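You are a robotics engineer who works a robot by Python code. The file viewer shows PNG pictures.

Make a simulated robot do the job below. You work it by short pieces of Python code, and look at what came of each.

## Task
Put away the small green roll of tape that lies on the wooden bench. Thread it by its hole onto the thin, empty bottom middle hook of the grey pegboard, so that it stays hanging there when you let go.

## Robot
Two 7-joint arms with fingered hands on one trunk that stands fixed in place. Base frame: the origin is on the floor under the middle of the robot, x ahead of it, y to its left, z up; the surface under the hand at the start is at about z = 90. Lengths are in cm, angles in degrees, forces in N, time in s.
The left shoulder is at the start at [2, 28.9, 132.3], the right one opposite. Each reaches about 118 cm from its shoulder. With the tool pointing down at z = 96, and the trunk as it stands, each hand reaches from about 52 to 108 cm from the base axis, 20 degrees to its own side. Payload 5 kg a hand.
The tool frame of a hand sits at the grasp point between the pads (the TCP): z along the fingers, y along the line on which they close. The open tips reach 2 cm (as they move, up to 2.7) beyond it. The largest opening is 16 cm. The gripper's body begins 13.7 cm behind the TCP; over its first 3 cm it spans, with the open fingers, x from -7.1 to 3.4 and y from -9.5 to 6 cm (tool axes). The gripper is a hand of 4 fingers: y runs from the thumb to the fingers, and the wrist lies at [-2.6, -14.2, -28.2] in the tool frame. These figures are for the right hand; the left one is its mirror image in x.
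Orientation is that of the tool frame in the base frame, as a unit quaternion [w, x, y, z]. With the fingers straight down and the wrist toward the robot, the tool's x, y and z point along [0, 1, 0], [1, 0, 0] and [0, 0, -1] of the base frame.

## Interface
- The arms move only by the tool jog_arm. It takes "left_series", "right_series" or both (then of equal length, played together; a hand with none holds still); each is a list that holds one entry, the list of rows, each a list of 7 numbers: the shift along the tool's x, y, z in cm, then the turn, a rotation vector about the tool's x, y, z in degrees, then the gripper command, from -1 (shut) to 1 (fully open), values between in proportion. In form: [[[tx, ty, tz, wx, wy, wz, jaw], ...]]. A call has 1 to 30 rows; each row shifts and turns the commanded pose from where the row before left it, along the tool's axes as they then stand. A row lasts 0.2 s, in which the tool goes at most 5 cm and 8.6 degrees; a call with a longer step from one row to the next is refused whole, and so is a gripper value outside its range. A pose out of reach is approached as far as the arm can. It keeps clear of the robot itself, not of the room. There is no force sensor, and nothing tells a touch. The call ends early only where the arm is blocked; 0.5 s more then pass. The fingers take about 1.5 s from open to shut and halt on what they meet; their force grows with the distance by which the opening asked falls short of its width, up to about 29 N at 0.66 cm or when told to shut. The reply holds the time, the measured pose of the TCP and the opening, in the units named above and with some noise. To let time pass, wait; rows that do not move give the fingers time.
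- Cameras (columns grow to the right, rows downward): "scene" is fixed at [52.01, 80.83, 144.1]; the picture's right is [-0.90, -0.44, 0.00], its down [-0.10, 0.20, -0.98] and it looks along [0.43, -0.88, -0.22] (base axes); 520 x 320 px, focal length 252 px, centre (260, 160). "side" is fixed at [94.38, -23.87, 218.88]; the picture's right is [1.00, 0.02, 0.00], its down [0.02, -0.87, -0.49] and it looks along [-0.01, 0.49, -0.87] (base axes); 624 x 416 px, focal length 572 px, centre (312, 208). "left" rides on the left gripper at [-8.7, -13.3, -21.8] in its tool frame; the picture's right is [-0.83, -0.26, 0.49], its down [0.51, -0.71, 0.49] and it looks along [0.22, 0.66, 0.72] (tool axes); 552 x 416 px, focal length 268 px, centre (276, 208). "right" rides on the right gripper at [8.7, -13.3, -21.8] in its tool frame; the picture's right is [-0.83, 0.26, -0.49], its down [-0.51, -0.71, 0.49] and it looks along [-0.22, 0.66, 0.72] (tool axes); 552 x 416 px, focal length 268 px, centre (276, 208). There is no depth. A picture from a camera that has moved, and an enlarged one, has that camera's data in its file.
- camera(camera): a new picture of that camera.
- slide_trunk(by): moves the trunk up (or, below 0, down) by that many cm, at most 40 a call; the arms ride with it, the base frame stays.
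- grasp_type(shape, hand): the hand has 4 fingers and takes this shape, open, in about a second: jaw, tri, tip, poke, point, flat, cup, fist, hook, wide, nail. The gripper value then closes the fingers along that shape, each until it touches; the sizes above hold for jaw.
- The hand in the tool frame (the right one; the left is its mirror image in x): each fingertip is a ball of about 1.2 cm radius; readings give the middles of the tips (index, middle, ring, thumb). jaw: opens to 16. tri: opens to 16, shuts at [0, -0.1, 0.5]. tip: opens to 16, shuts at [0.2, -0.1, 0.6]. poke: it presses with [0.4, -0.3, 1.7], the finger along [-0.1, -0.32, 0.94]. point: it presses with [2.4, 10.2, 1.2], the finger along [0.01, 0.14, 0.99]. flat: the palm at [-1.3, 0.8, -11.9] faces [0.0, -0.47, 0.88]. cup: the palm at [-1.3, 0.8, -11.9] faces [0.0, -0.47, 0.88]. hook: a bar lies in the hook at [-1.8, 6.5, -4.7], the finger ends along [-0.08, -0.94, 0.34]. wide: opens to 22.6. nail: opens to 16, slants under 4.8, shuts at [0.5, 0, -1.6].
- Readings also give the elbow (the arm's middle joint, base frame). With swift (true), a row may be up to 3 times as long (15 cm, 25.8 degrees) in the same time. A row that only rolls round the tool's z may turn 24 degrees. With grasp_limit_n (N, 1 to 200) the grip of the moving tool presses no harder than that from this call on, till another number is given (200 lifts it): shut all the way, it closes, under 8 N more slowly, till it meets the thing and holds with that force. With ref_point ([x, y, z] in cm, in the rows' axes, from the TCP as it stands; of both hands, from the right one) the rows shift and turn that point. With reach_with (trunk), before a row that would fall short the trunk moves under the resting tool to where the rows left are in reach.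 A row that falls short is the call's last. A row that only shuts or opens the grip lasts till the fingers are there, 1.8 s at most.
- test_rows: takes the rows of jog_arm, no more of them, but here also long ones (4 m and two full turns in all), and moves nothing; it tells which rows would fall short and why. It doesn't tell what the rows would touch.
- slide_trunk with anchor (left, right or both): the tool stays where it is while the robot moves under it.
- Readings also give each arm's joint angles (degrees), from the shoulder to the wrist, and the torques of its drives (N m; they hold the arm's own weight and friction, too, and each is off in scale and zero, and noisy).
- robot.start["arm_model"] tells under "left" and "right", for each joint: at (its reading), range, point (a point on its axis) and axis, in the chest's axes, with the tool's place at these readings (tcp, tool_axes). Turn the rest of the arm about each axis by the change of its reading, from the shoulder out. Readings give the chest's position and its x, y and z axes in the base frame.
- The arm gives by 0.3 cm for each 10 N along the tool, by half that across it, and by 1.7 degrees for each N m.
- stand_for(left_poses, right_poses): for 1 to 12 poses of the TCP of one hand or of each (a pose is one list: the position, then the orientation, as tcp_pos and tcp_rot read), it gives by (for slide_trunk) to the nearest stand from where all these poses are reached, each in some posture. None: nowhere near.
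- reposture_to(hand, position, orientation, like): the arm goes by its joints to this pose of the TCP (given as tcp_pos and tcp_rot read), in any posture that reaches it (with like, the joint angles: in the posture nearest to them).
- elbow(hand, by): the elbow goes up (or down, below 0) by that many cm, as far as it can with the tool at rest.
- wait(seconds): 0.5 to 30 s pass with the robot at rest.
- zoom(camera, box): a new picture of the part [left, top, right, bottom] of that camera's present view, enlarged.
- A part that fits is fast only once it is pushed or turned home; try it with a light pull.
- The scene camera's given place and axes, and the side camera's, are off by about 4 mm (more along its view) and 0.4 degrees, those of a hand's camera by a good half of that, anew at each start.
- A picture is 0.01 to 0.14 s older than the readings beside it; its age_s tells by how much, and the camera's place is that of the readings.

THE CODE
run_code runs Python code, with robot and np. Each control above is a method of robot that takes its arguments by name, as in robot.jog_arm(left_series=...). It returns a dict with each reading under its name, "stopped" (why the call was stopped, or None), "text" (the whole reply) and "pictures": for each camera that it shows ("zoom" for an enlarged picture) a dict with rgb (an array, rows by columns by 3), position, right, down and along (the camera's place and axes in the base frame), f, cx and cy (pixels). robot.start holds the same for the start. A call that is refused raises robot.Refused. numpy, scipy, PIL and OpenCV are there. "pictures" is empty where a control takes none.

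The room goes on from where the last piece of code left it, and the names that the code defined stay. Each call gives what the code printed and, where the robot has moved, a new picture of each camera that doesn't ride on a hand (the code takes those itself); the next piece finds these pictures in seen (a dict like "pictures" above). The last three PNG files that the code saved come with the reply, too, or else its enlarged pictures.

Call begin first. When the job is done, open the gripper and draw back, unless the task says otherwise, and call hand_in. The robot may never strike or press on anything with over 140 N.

Request:
begin()

```text
The code runs in /workdir/runs/start0.
clock: 0.0
left_tcp_pos: [68.44, 28.11, 155.1]
left_tcp_rot: [-0.001, 0.707, 0.707, -0.001]
left_grip_width: 15.94
left_shape: jaw
left_fingertips: [[-1.01, 9.17, 0.54], [1.88, 9.32, 0.53], [4.77, 9.36, 0.04], [-0.05, -9.29, 0.33]]
left_joint angles: [169.5, 13.4, 16.6, 75.2, -24.2, -61.6, 13.7]
left_joint torques: [28.1, -3.98, 8.3, -23.13, -1.17, 3.64, 0.49]
left_elbow: [13.26, 38.21, 174.59]
right_tcp_pos: [77.58, -29.71, 154.03]
right_tcp_rot: [-0.001, 0.707, 0.708, -0.001]
right_grip_width: 15.98
right_shape: jaw
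right_fingertips: [[1.07, 9.06, 0.53], [-1.84, 9.21, 0.58], [-4.76, 9.27, 0.01], [0.04, -9.35, 0.37]]
right_joint angles: [158.0, 3.6, 1.4, 58.3, -3.5, -62.3, -0.8]
right_joint torques: [43.48, -1.63, 1.04, -20.17, 0.36, 4.11, -0.13]
right_elbow: [22.02, -31.83, 172.48]
trunk travel left (down, up): [-32.5, 36.5]
chest position: [0.94, -0.01, 132.24]
chest axes: [[1.0, -0.0002, -0.007], [0.0002, 1.0, -0.0002], [0.007, 0.0002, 1.0]]
at 0 s; pictures: scene, side
```

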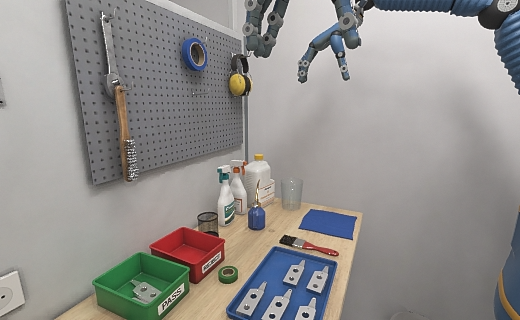

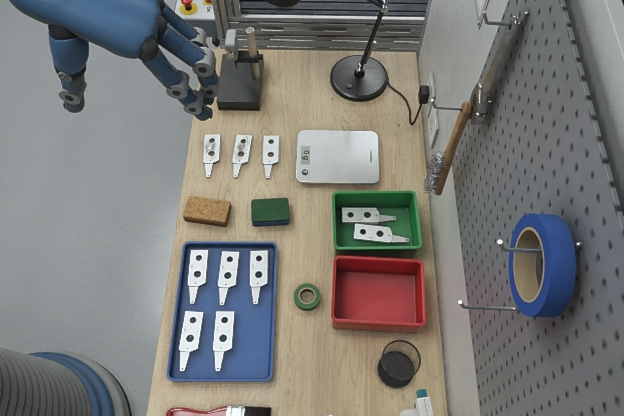

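```python
from PIL import Image
print(robot.start.keys())
print(robot.start["arm_model"])
def save(p,name): Image.fromarray(p['rgb']).save(name)
for k,p in robot.start['pictures'].items():
    print(k,{a:b for a,b in p.items() if a!='rgb'})
r=robot.zoom(camera="scene",box=[140,20,270,130]); z1=r['pictures']['zoom']; save(z1,'a.png'); print({a:b for a,b in z1.items() if a!='rgb'}, z1['rgb'].shape)
r=robot.zoom(camera="side",box=[440,200,620,340]); z2=r['pictures']['zoom']; save(z2,'b.png')
r=robot.zoom(camera="side",box=[255,255,360,335]); z3=r['pictures']['zoom']; save(z3,'c.png')
```

```text
dict_keys(['stopped', 'text', 'clock', 'left_tcp_pos', 'left_tcp_rot', 'left_grip_width', 'left_shape', 'left_fingertips', 'left_joint angles', 'left_joint torques', 'left_elbow', 'right_tcp_pos', 'right_tcp_rot', 'right_grip_width', 'right_shape', 'right_fingertips', 'right_joint angles', 'right_joint torques', 'right_elbow', 'trunk travel left (down, up)', 'chest position', 'chest axes', 'pictures', 'arm_model'])
{'left': {'at': [169.54, 13.43, 16.55, 75.17, -24.21, -61.55, 13.71], 'range': [[-66.0, 170.0], [-23.0, 147.0], [-147.0, 147.0], [2.0, 144.0], [-164.0, 164.0], [-115.0, 115.0], [-172.0, 172.0]], 'point': [[1.08, 20.8, 0.1], [1.08, 28.88, 0.11], [3.35, 32.0, 12.96], [11.98, 38.3, 42.58], [24.48, 36.57, 47.81], [51.62, 30.72, 51.91], [54.99, 30.72, 47.57]], 'axis': [[0.0, -1.0, -0.0002], [-0.9846, 0.0, 0.1746], [-0.1699, -0.2321, -0.9577], [0.2417, 0.9324, -0.2688], [-0.967, 0.2085, -0.1462], [-0.1875, -0.9715, -0.1452], [-0.6121, -0.0001, 0.7908]], 'slides': [False, False, False, False, False, False, False], 'tcp': [66.23, 28.08, 23.91], 'tool_axes': [[0.0001, 1.0, 0.0002], [0.9999, -0.0001, 0.013], [0.013, 0.0002, -0.9999]]}, 'right': {'at': [157.95, 3.64, 1.41, 58.3, -3.45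, -62.35, -0.81], 'range': [[-66.0, 170.0], [-23.0, 147.0], [-147.0, 147.0], [2.0, 144.0], [-164.0, 164.0], [-115.0, 115.0], [-172.0, 172.0]], 'point': [[1.08, -20.85, 0.1], [1.08, -28.93, 0.1], [6.02, -29.79, 12.54], [20.76, -31.69, 40.3], [33.16, -32.09, 46.02], [60.79, -32.44, 50.93], [64.16, -32.44, 46.58]], 'axis': [[0.0, -1.0, -0.0002], [0.9295, 0.0001, -0.3689], [0.3682, -0.0637, 0.9276], [0.0006, 0.9977, 0.0683], [0.9845, -0.0125, 0.1749], [-0.0111, -0.9999, -0.0089], [0.6119, 0.0003, -0.7909]], 'slides': [False, False, False, False, False, False, False], 'tcp': [75.39, -29.8, 22.92], 'tool_axes': [[0.0, 1.0, 0.0003], [0.9999, 0.0, 0.0127], [0.0127, 0.0003, -0.9999]]}}
scene {'position': array([ 52.01,  80.83, 144.1 ]), 'right': array([-0.8973, -0.4414,  0.    ]), 'down': array([-0.096 ,  0.1952, -0.9761]), 'along': array([ 0.4308, -0.8758, -0.2175]), 'f': 252.4, 'cx': 260.0, 'cy': 160.0, 'age_s': 0.033}
right {'position': array([ 64.34, -20.99, 175.9 ]), 'right': array([ 0.2582, -0.834 ,  0.4877]), 'down': array([-0.7102, -0.5061, -0.4894]), 'along': array([ 0.655 , -0.2201, -0.723 ]), 'f': 267.9, 'cx': 276.0, 'cy': 208.0, 'age_s': 0.048}
left {'position': array([ 55.07,  19.36, 177.04]), 'right': array([-0.2592, -0.8352, -0.4852]), 'down': array([-0.7101,  0.5053, -0.4904]), 'along': array([ 0.6546,  0.2174, -0.724 ]), 'f': 267.9, 'cx': 276.0, 'cy': 208.0, 'age_s': 0.023}
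side {'position': array([ 94.38, -23.87, 218.88]), 'right': array([0.9998, 0.0183, 0.    ]), 'down': array([ 0.016 , -0.8738, -0.4861]), 'along': array([-0.0089,  0.486 , -0.8739]), 'f': 571.5, 'cx': 312.0, 'cy': 208.0, 'age_s': 0.027}
{'position': array([ 52.01,  80.83, 144.1 ]), 'right': array([-0.8973, -0.4414,  0.    ]), 'down': array([-0.096 ,  0.1952, -0.9761]), 'along': array([ 0.4308, -0.8758, -0.2175]), 'f': 734.4, 'cx': 420.0, 'cy': 407.3, 'age_s': 0.033} (320, 520, 3)
at 0 s; pictures: a.png, b.png, c.png
```

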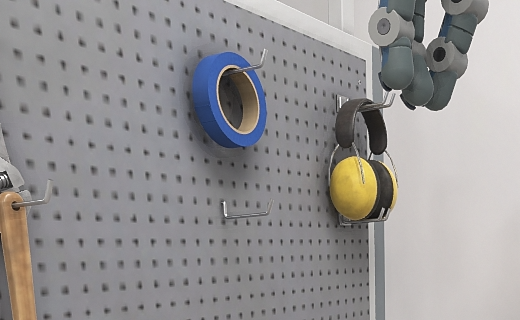

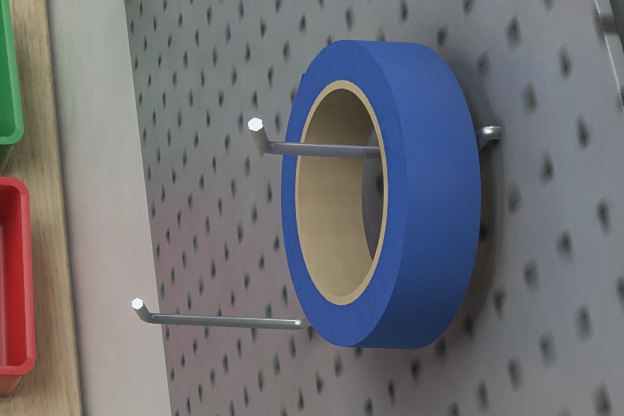

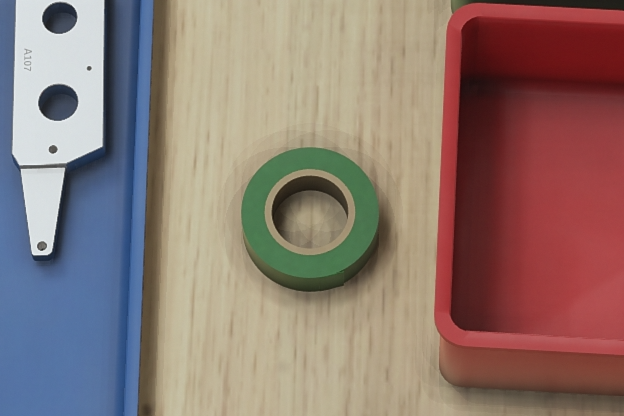

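```python
pl=robot.camera(camera="left")['pictures']['left']; pr=robot.camera(camera="right")['pictures']['right']
save(pl,'a.png'); save(pr,'b.png')
z4=robot.zoom(camera="scene",box=[180,80,222,106])['pictures']['zoom']; save(z4,'c.png')
```

```text
at 0 s; pictures: a.png, b.png, c.png
```

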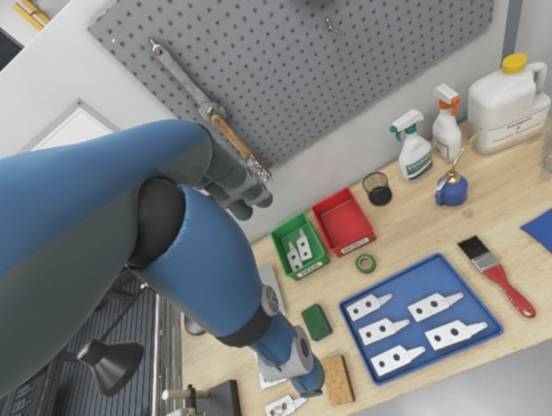

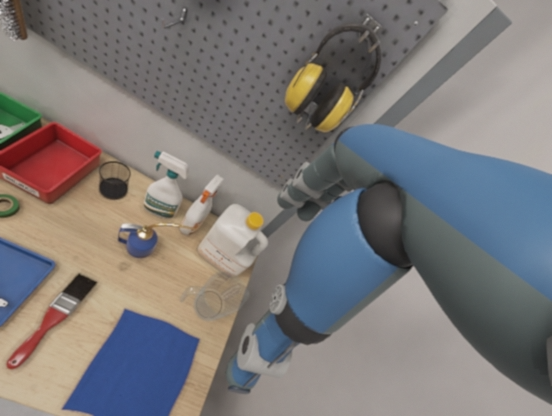

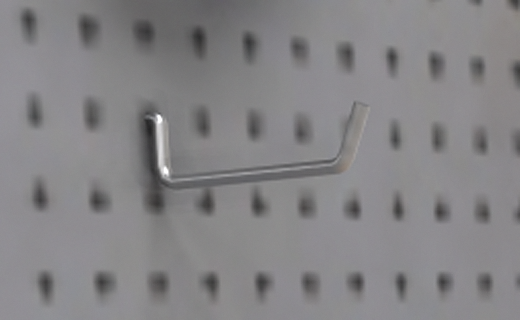

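```python
from scipy.spatial.transform import Rotation as Rot
np.set_printoptions(precision=2,suppress=True)
def ray(p,u,v):
    d=p['along']+p['right']*(u-p['cx'])/p['f']+p['down']*(v-p['cy'])/p['f']
    return np.array(p['position'],float),d/np.linalg.norm(d)
def tri(*obs):
    A=np.zeros((3,3));b=np.zeros(3);rs=[ray(*o) for o in obs]
    for o,d in rs:
        M=np.eye(3)-np.outer(d,d);A+=M;b+=M@o
    x=np.linalg.solve(A,b)
    return x,np.array([np.linalg.norm(np.cross(x-o,d)) for o,d in rs])
def onz(p,u,v,z):
    o,d=ray(p,u,v);return o+d*(z-o[2])/d[2]
def proj(p,X):
    d=np.array(X)-p['position'];z=d@p['along']
    return np.array([p['cx']+p['f']*(d@p['right'])/z,p['cy']+p['f']*(d@p['down'])/z]).T
print('tip',tri((z4,362,104),(z2,137,303)))
print('bend',tri((z4,342,166),(z2,148,318)))
print('root',tri((z4,167,183),(z2,305,324)))
print('blue tip',tri((z1,264,50),(z2,255,123)))
z5=robot.zoom(camera="scene",box=[205,258,255,290])['pictures']['zoom']; save(z5,'a.png')
z6=robot.zoom(camera="left",box=[330,235,405,290])['pictures']['zoom']; save(z6,'b.png')
z7=robot.zoom(camera="left",box=[295,0,370,55])['pictures']['zoom']; save(z7,'c.png')
```

```text
tip (array([112.56,   1.16, 149.77]), array([0.17, 0.17]))
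bend (array([113.44,   1.14, 147.96]), array([0.17, 0.17]))
root (array([120.37,   1.11, 147.57]), array([0.19, 0.19]))
blue tip (array([112.64,   1.25, 167.46]), array([0.01, 0.01]))
at 0 s; pictures: a.png, b.png, c.png
```

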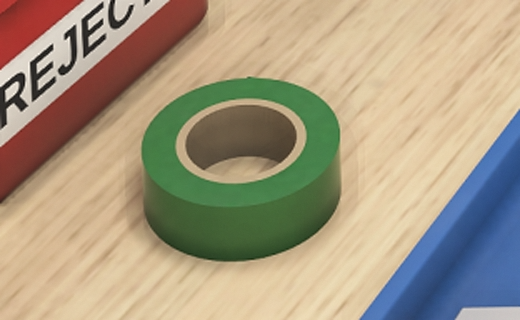

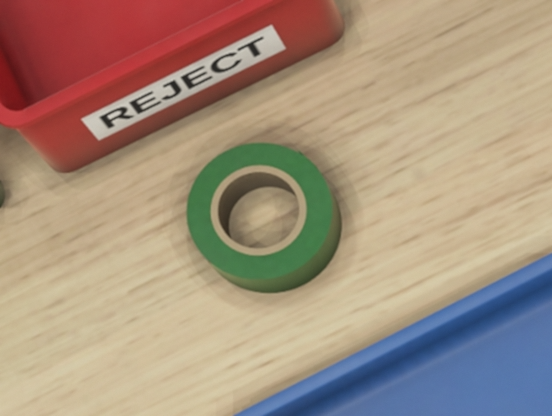

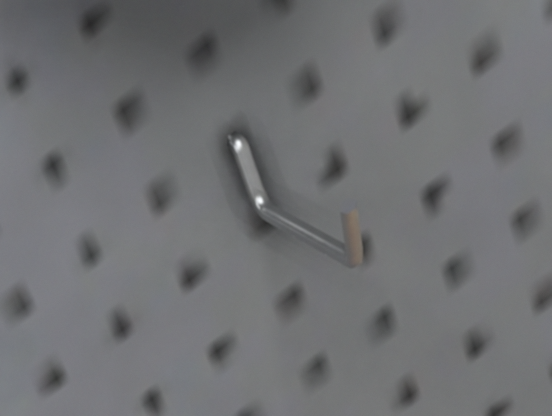

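```python
print('tip',tri((z4,362,104),(z2,137,303),(z7,350,212)))
print('bend',tri((z4,342,166),(z2,148,318),(z7,354,260)))
print('root',tri((z4,167,183),(z2,305,324),(z7,260,205)))
c,e=tri((z3,310,212),(z5,241,141),(z6,259,210));print(c,e)
zt=c[2]
print('OD',onz(z3,241,212,zt),onz(z3,379,212,zt),onz(z3,310,147,zt),onz(z3,310,277,zt))
print('ID',onz(z3,272,212,zt),onz(z3,348,212,zt))
print('OD',np.linalg.norm(onz(z5,141,150,zt)-onz(z5,340,131,zt)), 'ID',np.linalg.norm(onz(z5,185,146,zt)-onz(z5,297,136,zt)))
P=onz(z5,243,205,zt);print(P)
for h in [1.5,1.9,2.0,2.2,2.5]: print(h,proj(z5,P-[0,0,h]))
S=robot.start['pictures']
print('red corner', tri((S['side'],333,322),(S['scene'],198,261)))
print('red corner2', tri((S['side'],334,257),(S['scene'],195,261)))
for (u,v) in [(333,322),(334,257),(425,258),(426,322)]: print('red',onz(S['side'],u,v,96))
for (u,v) in [(277,243),(273,380),(183,243),(168,380)]: print('tray',onz(S['side'],u,v,92))
```

```text
tip (array([112.49,   1.45, 149.47]), array([0.35, 0.29, 0.35]))
bend (array([113.4 ,   1.42, 147.73]), array([0.33, 0.26, 0.32]))
root (array([120.34,   1.4 , 147.38]), array([0.35, 0.26, 0.35]))
[91.87 22.92 92.38] [0.52 0.27 0.44]
OD [89.29 22.97 92.38] [95.48 23.08 92.38] [92.31 26.13 92.38] [92.45 19.98 92.38]
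ID [90.68 22.99 92.38] [94.09 23.06 92.38]
OD 6.219566027639516 ID 3.4987325483710014
[90.16 25.05 92.38]
1.5 [244.35 248.25]
1.9 [244.71 259.67]
2.0 [244.8  262.52]
2.2 [244.98 268.22]
2.5 [245.24 276.75]
red corner (array([101.57,  19.55,  91.1 ]), array([3.79, 3.79]))
red corner2 (array([98.39, 30.04, 98.93]), array([0.06, 0.06]))
red [98.31 15.67 96.  ]
red [98.54 31.4  96.  ]
red [119.88  31.53  96.  ]
red [118.9   16.04  96.  ]
tray [84.67 36.7  92.  ]
tray [85.39  3.71 92.  ]
tray [61.58 36.27 92.  ]
tray [62.54  3.29 92.  ]
at 0 s; pictures: none, as the robot has not moved
```

```python
def q2R(q): return Rot.from_quat([q[1],q[2],q[3],q[0]]).as_matrix()
def R2q(R):
    q=Rot.from_matrix(R).as_quat(); return [float(q[3]),float(q[0]),float(q[1]),float(q[2])]
def Ryz(y,z):
    z=np.array(z,float);z/=np.linalg.norm(z);y=np.array(y,float);y-=z*(y@z);y/=np.linalg.norm(y)
    return np.column_stack([np.cross(y,z),y,z])
def Rdown(a):
    a=np.radians(a);return Ryz([np.cos(a),np.sin(a),0],[0,0,-1])
def pose(p,R): return [float(v) for v in p]+R2q(R)
for a in [0,45,60,70,80,90]:
    print(a,robot.stand_for(left_poses=[pose([92.1,22.9,93],Rdown(a)),pose([92.1,22.9,103],Rdown(a))])['text'])
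for x in [113,114,115,116]:
  for nm,y in [('up',[0,0,1]),('45',[0,-1,1]),('-y',[0,-1,0])]:
    print(x,nm,robot.stand_for(left_poses=[pose([x,1.4,148],Ryz(y,[1,0,0]))])['text'])
r=robot.grasp_type(shape="tri",hand="left");print(r['text'])
for g in [0.3,0.05,-0.22,-0.4,0.1]:
    r=robot.jog_arm(left_series=[[[0,0,0,0,0,0,g]]]);print(g,r['left_grip_width'],r['left_fingertips'])
```

```text
0 by: 0.0
45 by: 0.0
60 by: None
70 by: None
80 by: None
90 by: None
113 up by: None
113 45 by: None
113 -y by: None
114 up by: None
114 45 by: None
114 -y by: None
115 up by: None
115 45 by: None
115 -y by: None
116 up by: None
116 45 by: None
116 -y by: None
clock: 0.9
left_tcp_pos: [68.39, 28.2, 155.05]
left_tcp_rot: [-0.001, 0.707, 0.707, -0.001]
left_grip_width: 15.77
left_shape: tri
left_fingertips: [[-1.54, 9.06, 0.45], [1.49, 9.18, 0.56], [4.43, -1.08, -8.36], [-0.05, -9.29, 0.33]]
left_joint angles: [169.6, 13.4, 16.5, 75.2, -24.2, -61.6, 13.7]
left_joint torques: [27.59, -4.4, 8.3, -22.99, -1.16, 3.6, 0.47]
left_elbow: [13.26, 38.21, 174.59]
right_tcp_pos: [77.55, -29.67, 153.99]
right_tcp_rot: [-0.001, 0.707, 0.708, -0.001]
right_grip_width: 15.98
right_shape: jaw
right_fingertips: [[1.07, 9.06, 0.53], [-1.84, 9.21, 0.58], [-4.76, 9.27, 0.01], [0.04, -9.35, 0.37]]
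right_joint angles: [157.9, 3.6, 1.4, 58.3, -3.5, -62.4, -0.8]
right_joint torques: [44.7, -0.9, 0.6, -19.99, 0.47, 4.09, -0.08]
right_elbow: [21.95, -31.56, 172.36]
trunk travel left (down, up): [-32.5, 36.5]
chest position: [0.93, -0.01, 132.24]
chest axes: [[1.0, 0.0, -0.0069], [0.0, 1.0, -0.0002], [0.0069, 0.0002, 1.0]]
0.3 10.37 [[-1.54, 6.4, 0.67], [1.63, 6.4, 0.61], [4.46, -1.15, -8.71], [-0.02, -6.49, 0.44]]
0.05 8.24 [[-1.45, 5.25, 0.63], [1.56, 5.38, 0.53], [4.46, -1.15, -8.71], [0.01, -5.49, 0.35]]
-0.22 6.31 [[-1.54, 4.31, 0.61], [1.48, 4.3, 0.57], [4.46, -1.15, -8.71], [0.05, -4.52, 0.4]]
-0.4 4.42 [[-1.53, 3.29, 0.64], [1.55, 3.3, 0.57], [4.5, -1.07, -8.91], [0.03, -3.11, 0.35]]
0.1 8.53 [[-1.58, 5.56, 0.66], [1.5, 5.6, 0.67], [4.51, -1.09, -8.72], [-0.07, -5.8, 0.45]]
at 9 s; pictures: scene, side
```

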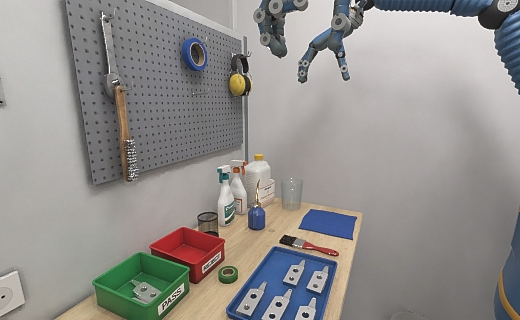

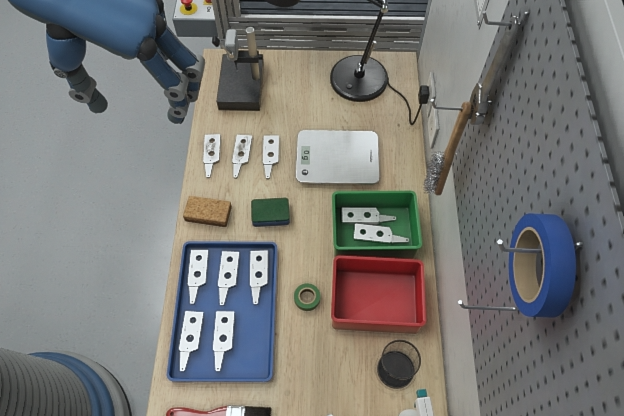

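```python
from scipy.optimize import least_squares
AM=robot.start['arm_model']
def fk(q,side='left',allp=False):
    m=AM[side];R=np.eye(3);t=np.zeros(3);pts=[]
    for i in range(7):
        ax=np.array(m['axis'][i]);ax/=np.linalg.norm(ax);p=np.array(m['point'][i])
        pts.append(R@p+t)
        Ri=Rot.from_rotvec(ax*np.radians(q[i]-m['at'][i])).as_matrix()
        t=t+R@(p-Ri@p);R=R@Ri
    T=np.array(m['tool_axes']).T
    if allp: return R@np.array(m['tcp'])+t,R@T,np.array(pts)
    return R@np.array(m['tcp'])+t,R@T
m=AM['left'];q0=np.array(m['at'])
for j4 in [2,5,10,15,20,25,30,40,50,60]:
    q=q0.copy();q[3]=j4;p,R,pts=fk(q,allp=True);print(j4,np.linalg.norm(pts[5]-pts[1]))
p,R,pts=fk(q0,allp=True);print('wrist in tool',R.T@(pts[5]-p),R.T@(pts[6]-p),R.T@np.array(m['axis'][6]))
for x in [106,108,110,111,112,113,114,115,116]:
  out=[]
  for nm,y,z in [('up',[0,0,1],[1,0,0]),('-y',[0,-1,0],[1,0,0]),('-y+12',[0,-1,0],[1,.21,0]),('up dn',[0,0,1],[1,-.25,-.5])]:
    out.append((nm,robot.stand_for(left_poses=[pose([x,1.4,148],Ryz(y,z))])['text']))
  print(x,out)
```

```text
2 86.0988973340576
5 86.2113084576697
10 86.26754812377716
15 86.15983148354829
20 85.88836455511256
25 85.45366656606099
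30 84.8565690175989
40 83.18005308576966
50 80.87164363388838
60 77.94901157442693
wrist in tool [  2.64 -14.24 -28.19] [  2.64 -10.93 -23.8 ] [-0.  -0.6 -0.8]
106 [('up', 'by: 0.0'), ('-y', 'by: 10.0'), ('-y+12', 'by: 10.0'), ('up dn', 'by: 10.0')]
108 [('up', 'by: 0.0'), ('-y', 'by: 10.0'), ('-y+12', 'by: 10.0'), ('up dn', 'by: 10.0')]
110 [('up', 'by: None'), ('-y', 'by: 10.0'), ('-y+12', 'by: 10.0'), ('up dn', 'by: 10.0')]
111 [('up', 'by: None'), ('-y', 'by: 20.0'), ('-y+12', 'by: 10.0'), ('up dn', 'by: 10.0')]
112 [('up', 'by: None'), ('-y', 'by: None'), ('-y+12', 'by: 20.0'), ('up dn', 'by: 10.0')]
113 [('up', 'by: None'), ('-y', 'by: None'), ('-y+12', 'by: None'), ('up dn', 'by: None')]
114 [('up', 'by: None'), ('-y', 'by: None'), ('-y+12', 'by: None'), ('up dn', 'by: None')]
115 [('up', 'by: None'), ('-y', 'by: None'), ('-y+12', 'by: None'), ('up dn', 'by: None')]
116 [('up', 'by: None'), ('-y', 'by: None'), ('-y+12', 'by: None'), ('up dn', 'by: None')]
at 9 s; pictures: scene, side
```

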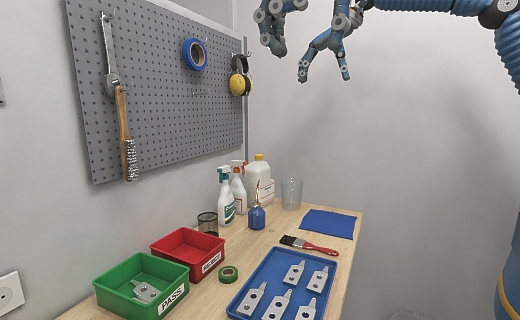

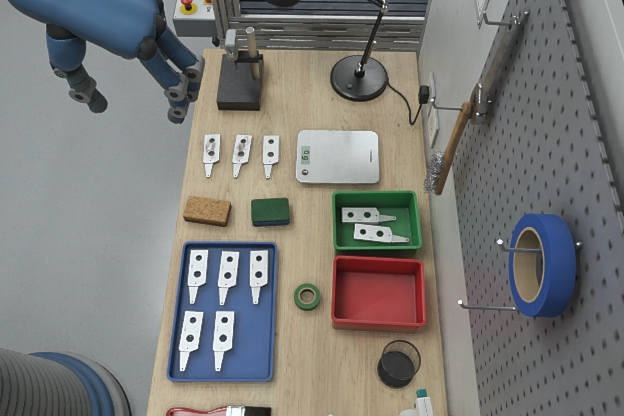

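```python
def state():
    r=robot.wait(seconds=0.5);return r
cur=r
def P(r,s='left'): return np.array(r[s+'_tcp_pos']),q2R(r[s+'_tcp_rot'])
def row(p0,R0,p1,R1,g):
    return [float(v) for v in R0.T@(np.array(p1)-p0)]+[float(v) for v in np.degrees(Rot.from_matrix(R0.T@R1).as_rotvec())]+[float(g)]
def rows_through(p0,R0,wps,g):
    out=[]
    for p,R in wps:
        out.append(row(p0,R0,p,R,g));p0=np.array(p,float);R0=R
    return out
p0,R0=P(cur)
for nm,y,z in [('-y',[0,-1,0],[1,0,0]),('-y+12',[0,-1,0],[1,.21,0]),('up',[0,0,1],[1,0,0])]:
    Rh=Ryz(y,z)
    wps=[([95,5,134],Rh)]+[([x,1.4,133],Rh) for x in [105,109,110,111,112,113,114,115,116,117]]
    print(nm,robot.test_rows(left_series=[rows_through(p0,R0,wps,0.1)])['text'])
```

```text
-y left hand would fall short: row 10, 11 (row 10: the arm is stretched; short by 0.5 cm and 0.0 degrees; no clear posture reaches the last pose from here; with reach_with the robot looks for a place from which the rows are in reach)
left fingertips at the last pose, as now bent (base frame): [[117.7, -4.3, 131.7], [117.6, -4.3, 134.8], [108.3, 2.4, 137.8], [117.4, 7.1, 133.3]]
-y+12 left hand would fall short: row 11 (row 11: the arm is stretched; short by 0.6 cm and 0.0 degrees; no clear posture reaches the last pose from here; with reach_with the robot looks for a place from which the rows are in reach)
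left fingertips at the last pose, as now bent (base frame): [[118.9, -4.1, 131.7], [118.8, -4.1, 134.8], [108.3, 0.5, 137.8], [116.3, 7.0, 133.3]]
up left hand would fall short: row 7, 8, 9, 10, 11 (row 7: joint 5 at its end (1 is at the shoulder); short by 1.2 cm and 0.0 degrees; no clear posture reaches the last pose from here; with reach_with the robot looks for a place from which the rows are in reach)
left fingertips at the last pose, as now bent (base frame): [[117.7, -0.3, 138.9], [117.6, 2.8, 138.9], [108.3, 5.8, 132.2], [117.5, 1.3, 127.5]]
at 9 s; pictures: scene, side
```

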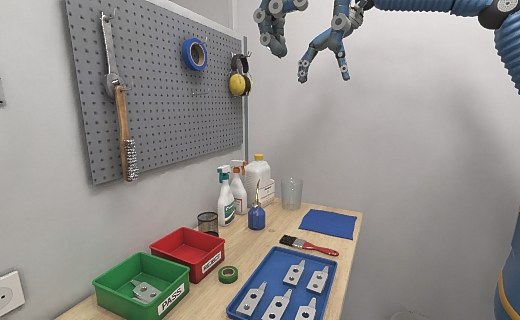

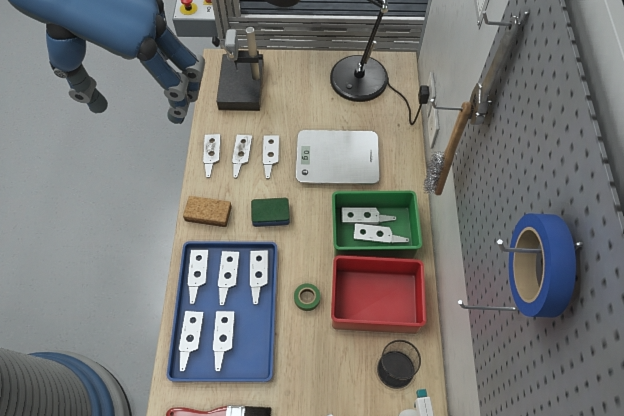

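```python
def interp(p0,R0,p1,R1,ds=3.0,da=6.0):
    p1=np.array(p1,float);rv=Rot.from_matrix(R0.T@R1).as_rotvec()
    n=int(max(1,np.ceil(np.linalg.norm(p1-p0)/ds),np.ceil(np.degrees(np.linalg.norm(rv))/da)))
    return [(p0+(p1-p0)*k/n,R0@Rot.from_rotvec(rv*k/n).as_matrix()) for k in range(1,n+1)]
def show(r,s='left'):
    p,R=P(r,s);print('stopped',r['stopped'],'| p',p,'y',R[:,1],'z',R[:,2],'w',r[s+'_grip_width'],'q',r[s+'_joint angles'],'elbow',r[s+'_elbow'],'chest',r['chest position'])
G={'left':0.1,'right':1.0}
def go(p1,R1=None,s='left',g=None,ds=3.0,da=6.0,test=False,**kw):
    global cur
    p0,R0=P(cur,s)
    if R1 is None:R1=R0
    if g is not None and not test:G[s]=g
    rows=rows_through(p0,R0,interp(p0,R0,p1,R1,ds,da),G[s])
    if test:
        print(robot.test_rows(**{s+'_series':[rows[:30]]})['text']);return
    for i in range(0,len(rows),30):
        cur=robot.jog_arm(**{s+'_series':[rows[i:i+30]]},**kw)
        if cur['stopped']:break
    show(cur,s);return cur
cur=robot.slide_trunk(by=-10);show(cur)
p0,R0=P(cur)
for a in [55,60,65,70,75]:
    wps=[([85,23,120],Rdown(a))]+[([92.1,22.9,z],Rdown(a)) for z in [110,105,100,95,92]]
    print(a,robot.test_rows(left_series=[rows_through(p0,R0,wps,0.1)])['text'])
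```

```text
stopped None | p [ 68.31  28.08 145.33] y [1. 0. 0.] z [ 0.  0. -1.] w 8.53 q [169.6, 13.4, 16.6, 75.1, -24.1, -61.7, 13.7] elbow [13.06, 38.35, 164.75] chest [0.86, 0.08, 122.27]
55 every row is in reach
left fingertips at the last pose, as now bent (base frame): [[96.5, 26.6, 91.2], [94.0, 28.4, 91.3], [87.7, 24.6, 100.6], [88.7, 18.2, 91.5]]
60 every row is in reach
left fingertips at the last pose, as now bent (base frame): [[96.2, 27.0, 91.2], [93.5, 28.5, 91.3], [87.6, 24.2, 100.6], [89.1, 17.9, 91.5]]
65 every row is in reach
left fingertips at the last pose, as now bent (base frame): [[95.8, 27.3, 91.2], [93.0, 28.6, 91.3], [87.5, 23.8, 100.6], [89.6, 17.7, 91.5]]
70 every row is in reach
left fingertips at the last pose, as now bent (base frame): [[95.4, 27.6, 91.2], [92.5, 28.7, 91.3], [87.4, 23.4, 100.6], [90.0, 17.5, 91.5]]
75 left hand would fall short: row 2 (row 2: the arm is stretched; short by 1.9 cm and 0.0 degrees; another posture of the arm reaches the last pose; with reach_with the robot looks for a place from which the rows are in reach)
left fingertips at the last pose, as now bent (base frame): [[95.0, 27.9, 91.2], [92.0, 28.7, 91.3], [87.4, 23.0, 100.6], [90.5, 17.3, 91.5]]
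at 10 s; pictures: scene, side
```

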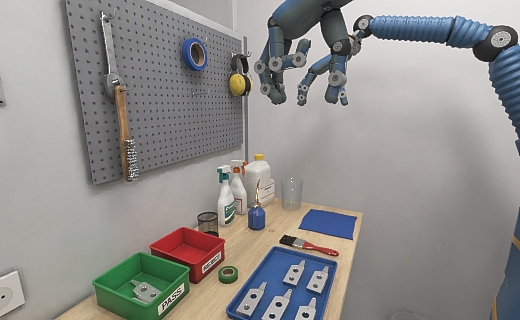

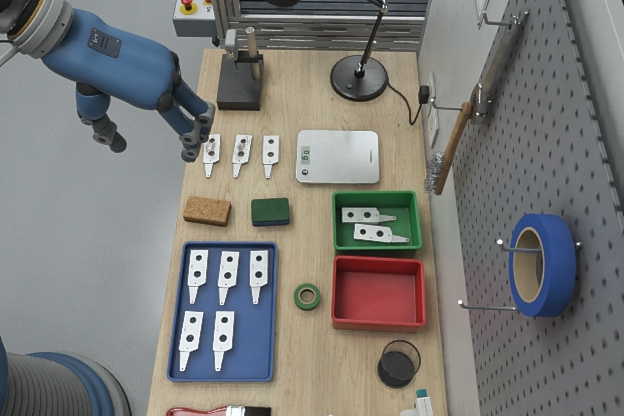

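```python
go([82,25,122],Rdown(45))
go([92.1,22.9,109],Rdown(68))
pl=robot.camera(camera="left")['pictures']['left'];save(pl,'a.png')
zs=robot.zoom(camera="scene",box=[140,130,330,310])['pictures']['zoom'];save(zs,'b.png')
zd=robot.zoom(camera="side",box=[240,190,440,340])['pictures']['zoom'];save(zd,'c.png')
```

```text
stopped None | p [ 82.18  24.98 121.93] y [ 0.71  0.7  -0.  ] z [-0.  0. -1.] w 8.53 q [147.6, -13.1, -2.8, 71.5, -19.9, -53.5, 61.0] elbow [28.25, 18.88, 157.38] chest [1.04, -0.2, 122.26]
stopped None | p [ 92.    22.74 108.91] y [ 0.37  0.93 -0.  ] z [-0. -0. -1.] w 8.53 q [116.5, -15.6, -9.9, 32.2, -21.0, -77.2, 82.8] elbow [42.22, 17.43, 138.22] chest [1.2, -0.1, 122.21]
at 16 s; pictures: scene, side, a.png, b.png, c.png
```

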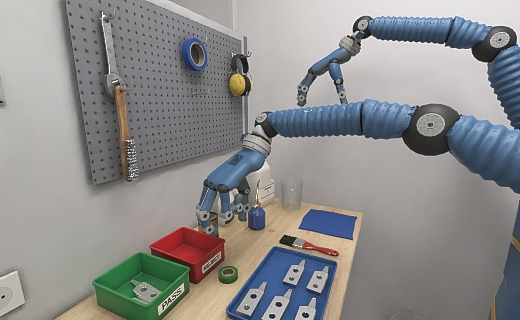

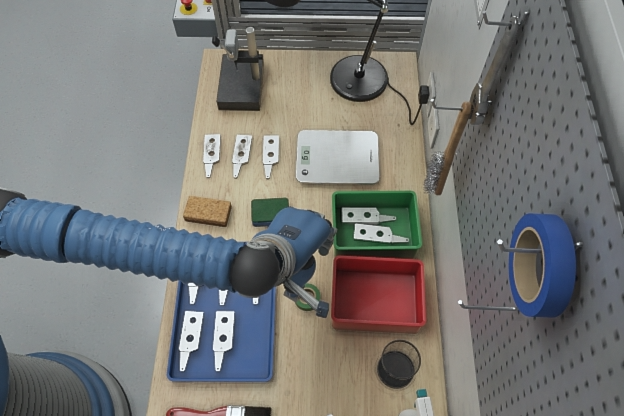

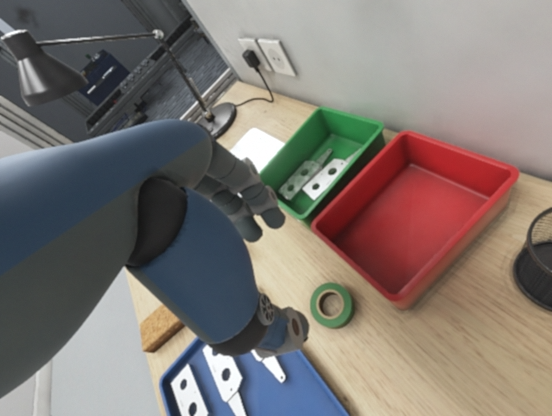

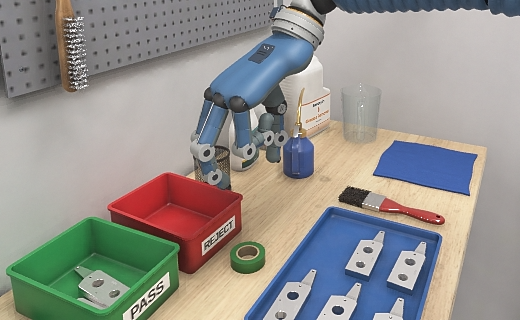

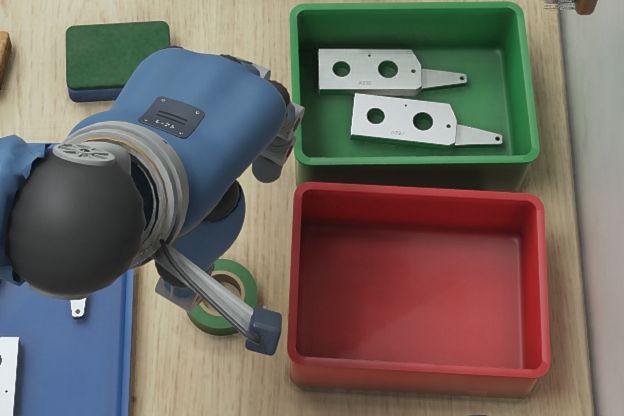

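```python
print('bin FR',tri((zd,289,360),(zs,243,196),(pl,402,305)))
print('bin FL',tri((zd,295,186),(zs,187,241),(pl,312,228)))
for z in [112,114,116]: print('knuckle',onz(zd,304,112,z))
z8=robot.zoom(camera="left",box=[292,275,372,335])['pictures']['zoom'];save(z8,'a.png')
z9=robot.zoom(camera="scene",box=[175,160,275,240])['pictures']['zoom'];save(z9,'b.png')
z10=robot.zoom(camera="side",box=[280,200,360,260])['pictures']['zoom'];save(z10,'c.png')
```

```text
bin FR (array([97.81, 15.07, 98.04]), array([0.43, 0.13, 0.35]))
bin FL (array([98.28, 30.55, 97.72]), array([0.18, 0.06, 0.24]))
knuckle [ 98.65  30.3  112.  ]
knuckle [ 98.57  29.29 114.  ]
knuckle [ 98.49  28.27 116.  ]
at 16 s; pictures: a.png, b.png, c.png
```

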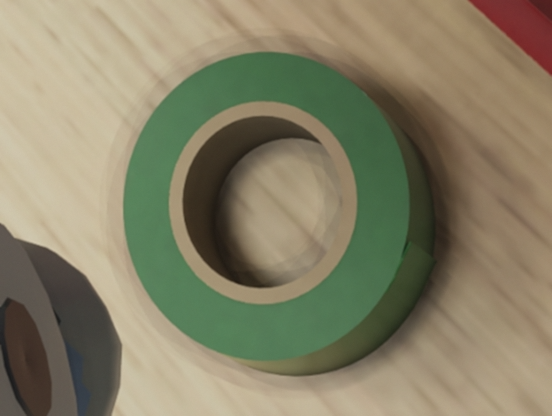

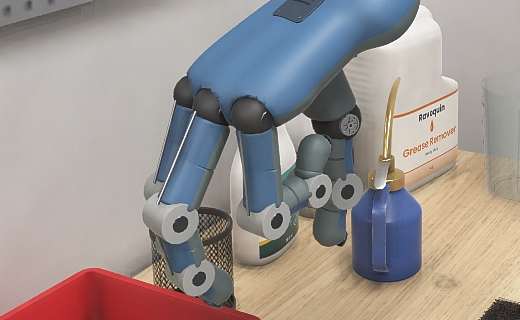

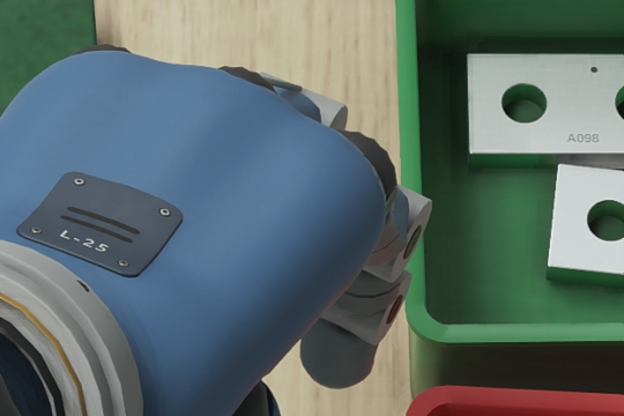

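```python
print(tri((z8,263,203),(z6,259,210)))
print(tri((z8,263,203),(z3,310,212),(z5,241,141),(z6,259,210)))
for z in [91.8,92,92.2,92.4]: print(onz(z8,263,203,z), np.linalg.norm(onz(z8,124,205,z)-onz(z8,409,205,z)))
Rg=Rdown(78)@Rot.from_euler('y',-5,degrees=True).as_matrix();print(Rg)
p0,R0=P(cur)
print(robot.test_rows(left_series=[rows_through(p0,R0,[([92.1,22.9,z],Rg) for z in [108,105,100,95,92]],0.0)])['text'])
```

```text
(array([91.61, 23.06, 91.96]), array([0.02, 0.02]))
(array([91.81, 22.92, 92.43]), array([0.15, 0.58, 0.22, 0.4 ]))
[91.61 23.15 91.8 ] 6.275327556281317
[91.63 23.07 92.  ] 6.243187594405364
[91.64 22.99 92.2 ] 6.211047632529405
[91.66 22.91 92.4 ] 6.178907670653442
[[-0.97  0.21  0.09]
 [ 0.21  0.98 -0.02]
 [-0.09  0.   -1.  ]]
every row is in reach
left fingertips at the last pose, as now bent (base frame): [[94.9, 28.3, 91.6], [91.9, 28.9, 91.4], [86.7, 23.2, 100.4], [90.9, 17.5, 91.7]]
at 16 s; pictures: scene, side
```

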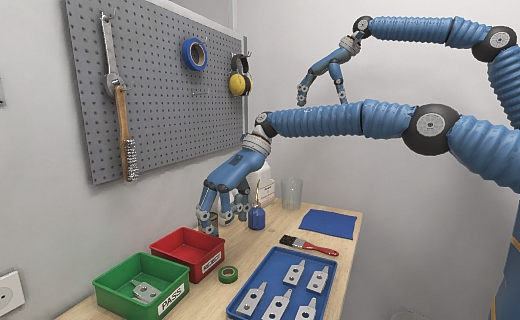

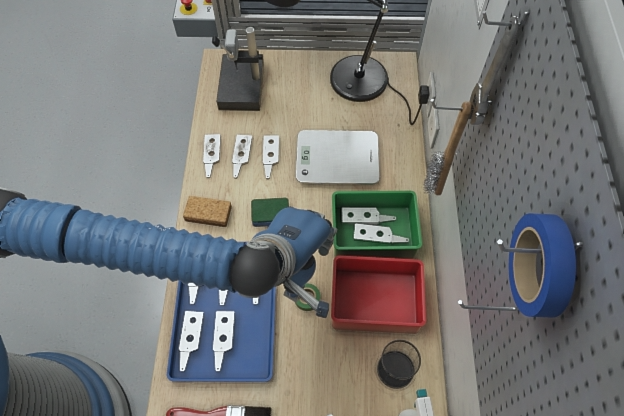

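```python
go([91.6,23.0,107],Rg,g=0.05)
go([91.6,23.0,100],Rg)
pl=robot.camera(camera="left")['pictures']['left'];save(pl,'a.png')
c0=proj(pl,[91.65,23,92]);print(c0)
z11=robot.zoom(camera="left",box=[int(c0[0]-90),int(c0[1]-70),int(c0[0]+70),int(c0[1]+50)])['pictures']['zoom'];save(z11,'b.png')
zs=robot.zoom(camera="scene",box=[170,200,290,300])['pictures']['zoom'];save(zs,'c.png')
print(cur['left_fingertips'])
```

```text
stopped None | p [ 91.32  23.12 107.22] y [0.21 0.98 0.01] z [ 0.09 -0.01 -1.  ] w 8.43 q [118.5, -17.5, -11.4, 39.3, -19.7, -74.0, 95.2] elbow [41.35, 16.27, 139.85] chest [1.08, -0.26, 122.27]
stopped None | p [ 91.84  22.9  100.18] y [ 0.21  0.98 -0.  ] z [ 0.09 -0.02 -1.  ] w 8.43 q [114.6, -17.2, -9.9, 40.9, -22.3, -69.9, 99.2] elbow [42.43, 16.11, 136.86] chest [0.98, -0.12, 121.96]
[301.82 291.04]
[[-1.63, 5.38, 0.7], [1.53, 5.45, 0.64], [4.51, -1.09, -8.72], [0.03, -5.58, 0.35]]
at 19 s; pictures: scene, side, a.png, b.png, c.png
```

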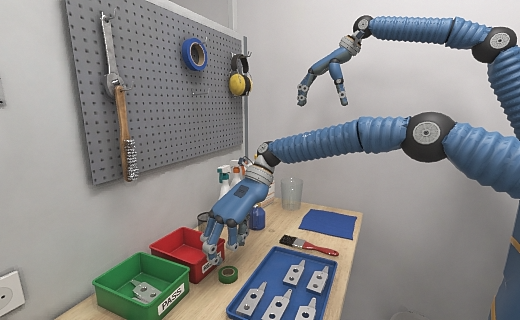

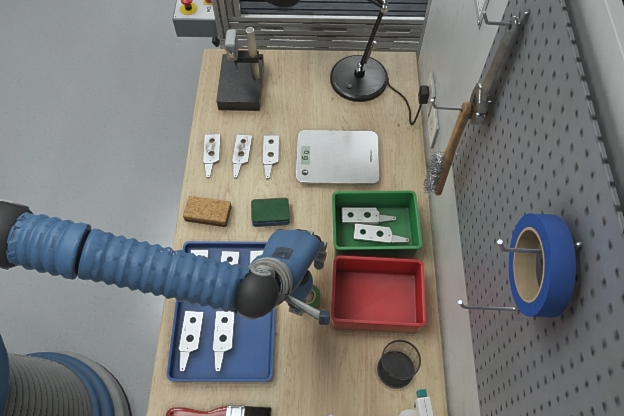

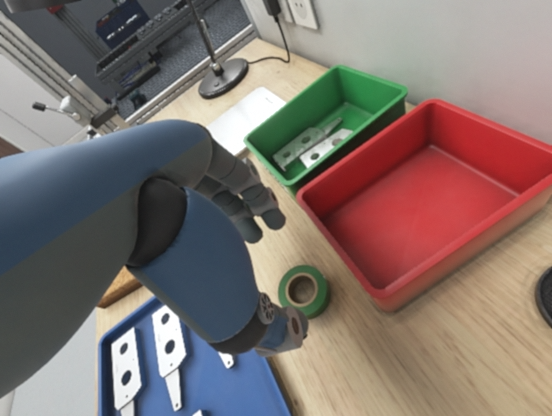

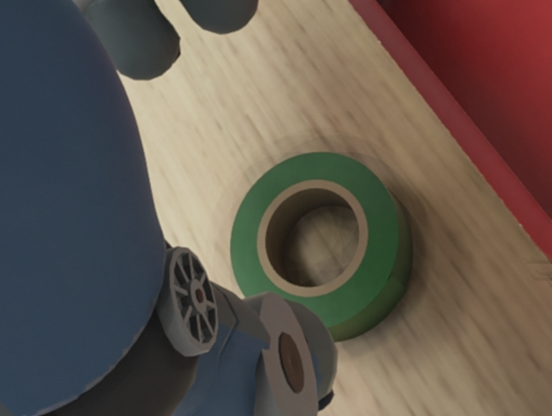

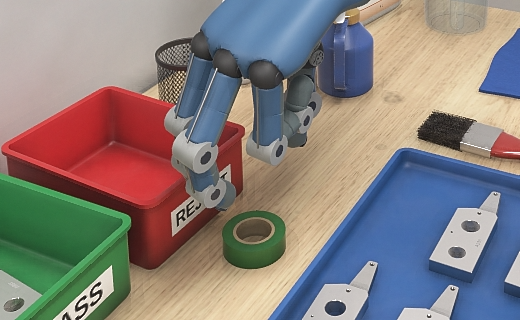

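```python
p,R=P(cur)
tips=np.array(cur['left_fingertips'])@R.T+p
print(proj(z11,tips),proj(zs,tips),proj(pl,tips))
print(onz(z11,313,238,91.95), tri((z11,313,238),(zs,254,230)))
go([91.6,22.95,95.5],Rg,ds=1.5)
pl=robot.camera(camera="left")['pictures']['left'];save(pl,'a.png')
zd=robot.zoom(camera="side",box=[260,230,380,330])['pictures']['zoom'];save(zd,'b.png')
zs=robot.zoom(camera="scene",box=[185,230,275,295])['pictures']['zoom'];save(zs,'c.png')
```

```text
[[ 233.28   -2.29]
 [ 152.41   42.38]
 [-127.86  156.94]
 [ 286.77  350.16]] [[195.12 186.2 ]
 [217.91 201.83]
 [296.97  94.55]
 [289.77 139.92]] [[278.63 220.06]
 [255.19 233.  ]
 [173.97 266.2 ]
 [294.13 322.2 ]]
[91.72 23.17 91.95] (array([91.76, 22.8 , 92.66]), array([0.06, 0.06]))
stopped None | p [91.8  22.93 95.25] y [ 0.2   0.98 -0.  ] z [ 0.08 -0.02 -1.  ] w 8.43 q [111.3, -17.7, -10.9, 41.3, -22.4, -67.5, 101.6] elbow [43.05, 15.71, 134.29] chest [0.99, -0.12, 121.96]
at 21 s; pictures: scene, side, a.png, b.png, c.png
```

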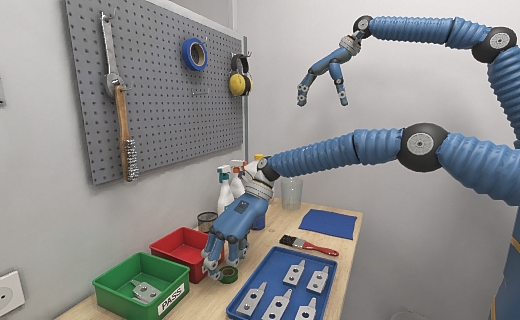

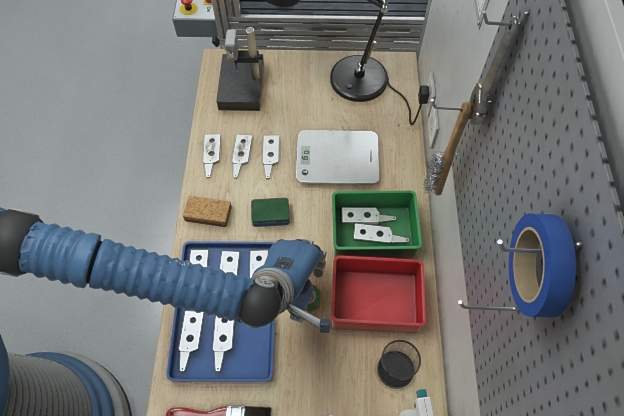

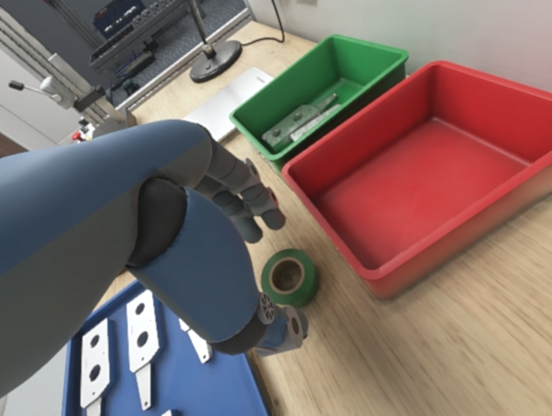

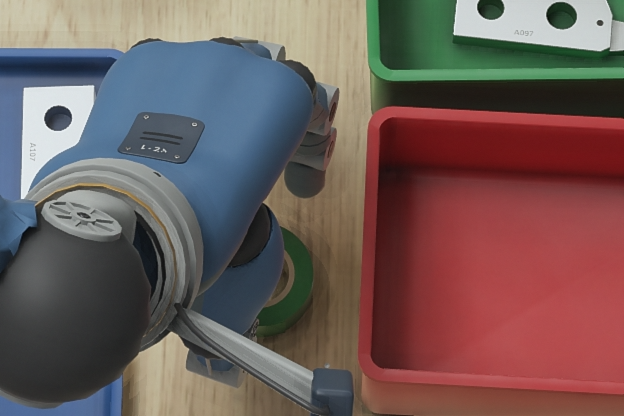

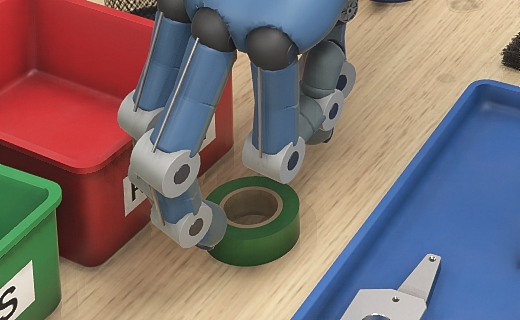

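```python
import cv2
def overlay(pic,r,name,extra=[],s='left'):
    p,R=P(r,s);tips=np.array(r[s+'_fingertips'])@R.T+p
    im=np.ascontiguousarray(pic['rgb'].copy())
    for t in tips:
        u=proj(pic,t);d=(t-pic['position'])@pic['along']
        cv2.circle(im,(int(round(u[0])),int(round(u[1]))),int(1.2*pic['f']/d),(255,255,0),1)
    for X in extra:
        U=proj(pic,np.atleast_2d(X))
        for u in U: cv2.circle(im,(int(round(u[0])),int(round(u[1]))),1,(255,0,255),-1)
    Image.fromarray(im).save(name)
def circ(c,ax,r,n=60):
    ax=np.array(ax,float);ax/=np.linalg.norm(ax);a=np.cross(ax,[0.3,0.8,0.1]);a/=np.linalg.norm(a);b=np.cross(ax,a)
    t=np.linspace(0,2*np.pi,n,endpoint=False);return np.array(c)+r*(np.outer(np.cos(t),a)+np.outer(np.sin(t),b))
print(onz(z11,329,244,91.95))
z12=robot.zoom(camera="left",box=[200,190,370,318])['pictures']['zoom']
ex=[circ([91.7,23.1,91.95],[0,0,1],3.1),circ([91.7,23.1,91.95],[0,0,1],1.72)]
overlay(z12,cur,'a.png',ex);overlay(zd,cur,'b.png',ex);overlay(zs,cur,'c.png',ex)
```

```text
[92.08 22.64 91.95]
at 21 s; pictures: a.png, b.png, c.png
```

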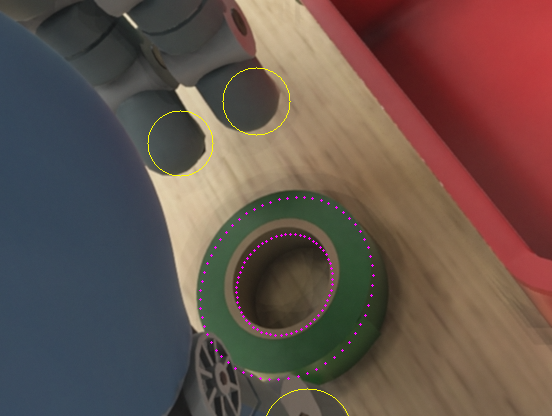

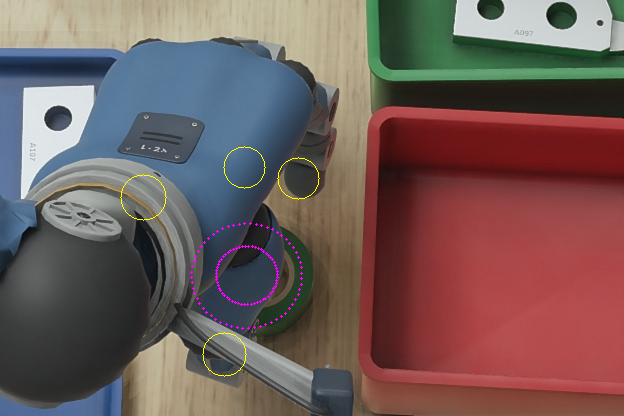

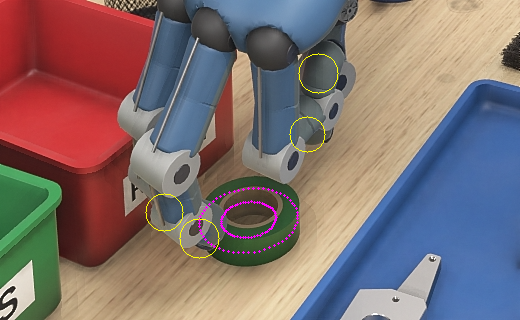

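```python
Rg2=Ryz([0.208,0.978,0.03],[0.08,0.014,-1])
go([91.9,22.85,93.5],Rg2,ds=1.0)
go([91.9,22.85,92.0],Rg2,ds=0.5)
p,R=P(cur);print(np.array(cur['left_fingertips'])@R.T+p, cur['left_joint torques'])
z12=robot.zoom(camera="left",box=[200,190,370,318])['pictures']['zoom'];save(z12,'a.png')
zs=robot.zoom(camera="scene",box=[195,245,265,295])['pictures']['zoom'];save(zs,'c.png')
```

```text
stopped None | p [91.82 23.04 93.61] y [0.21 0.98 0.03] z [ 0.08  0.01 -1.  ] w 8.43 q [109.1, -18.4, -12.0, 39.8, -23.3, -67.9, 102.1] elbow [43.32, 15.5, 132.76] chest [1.01, -0.14, 121.95]
stopped None | p [91.9  22.71 92.2 ] y [0.21 0.98 0.03] z [ 0.09  0.02 -1.  ] w 8.43 q [107.8, -18.7, -12.5, 39.3, -23.5, -67.2, 103.1] elbow [43.6, 15.45, 131.85] chest [0.94, -0.15, 121.96]
[[ 94.67  27.64  91.81]
 [ 91.6   28.37  91.62]
 [ 86.53  22.46 100.49]
 [ 90.74  17.27  91.67]] [48.99, 3.44, -4.69, -18.68, -3.55, -0.13, 0.46]
at 22 s; pictures: scene, side, a.png, c.png
```

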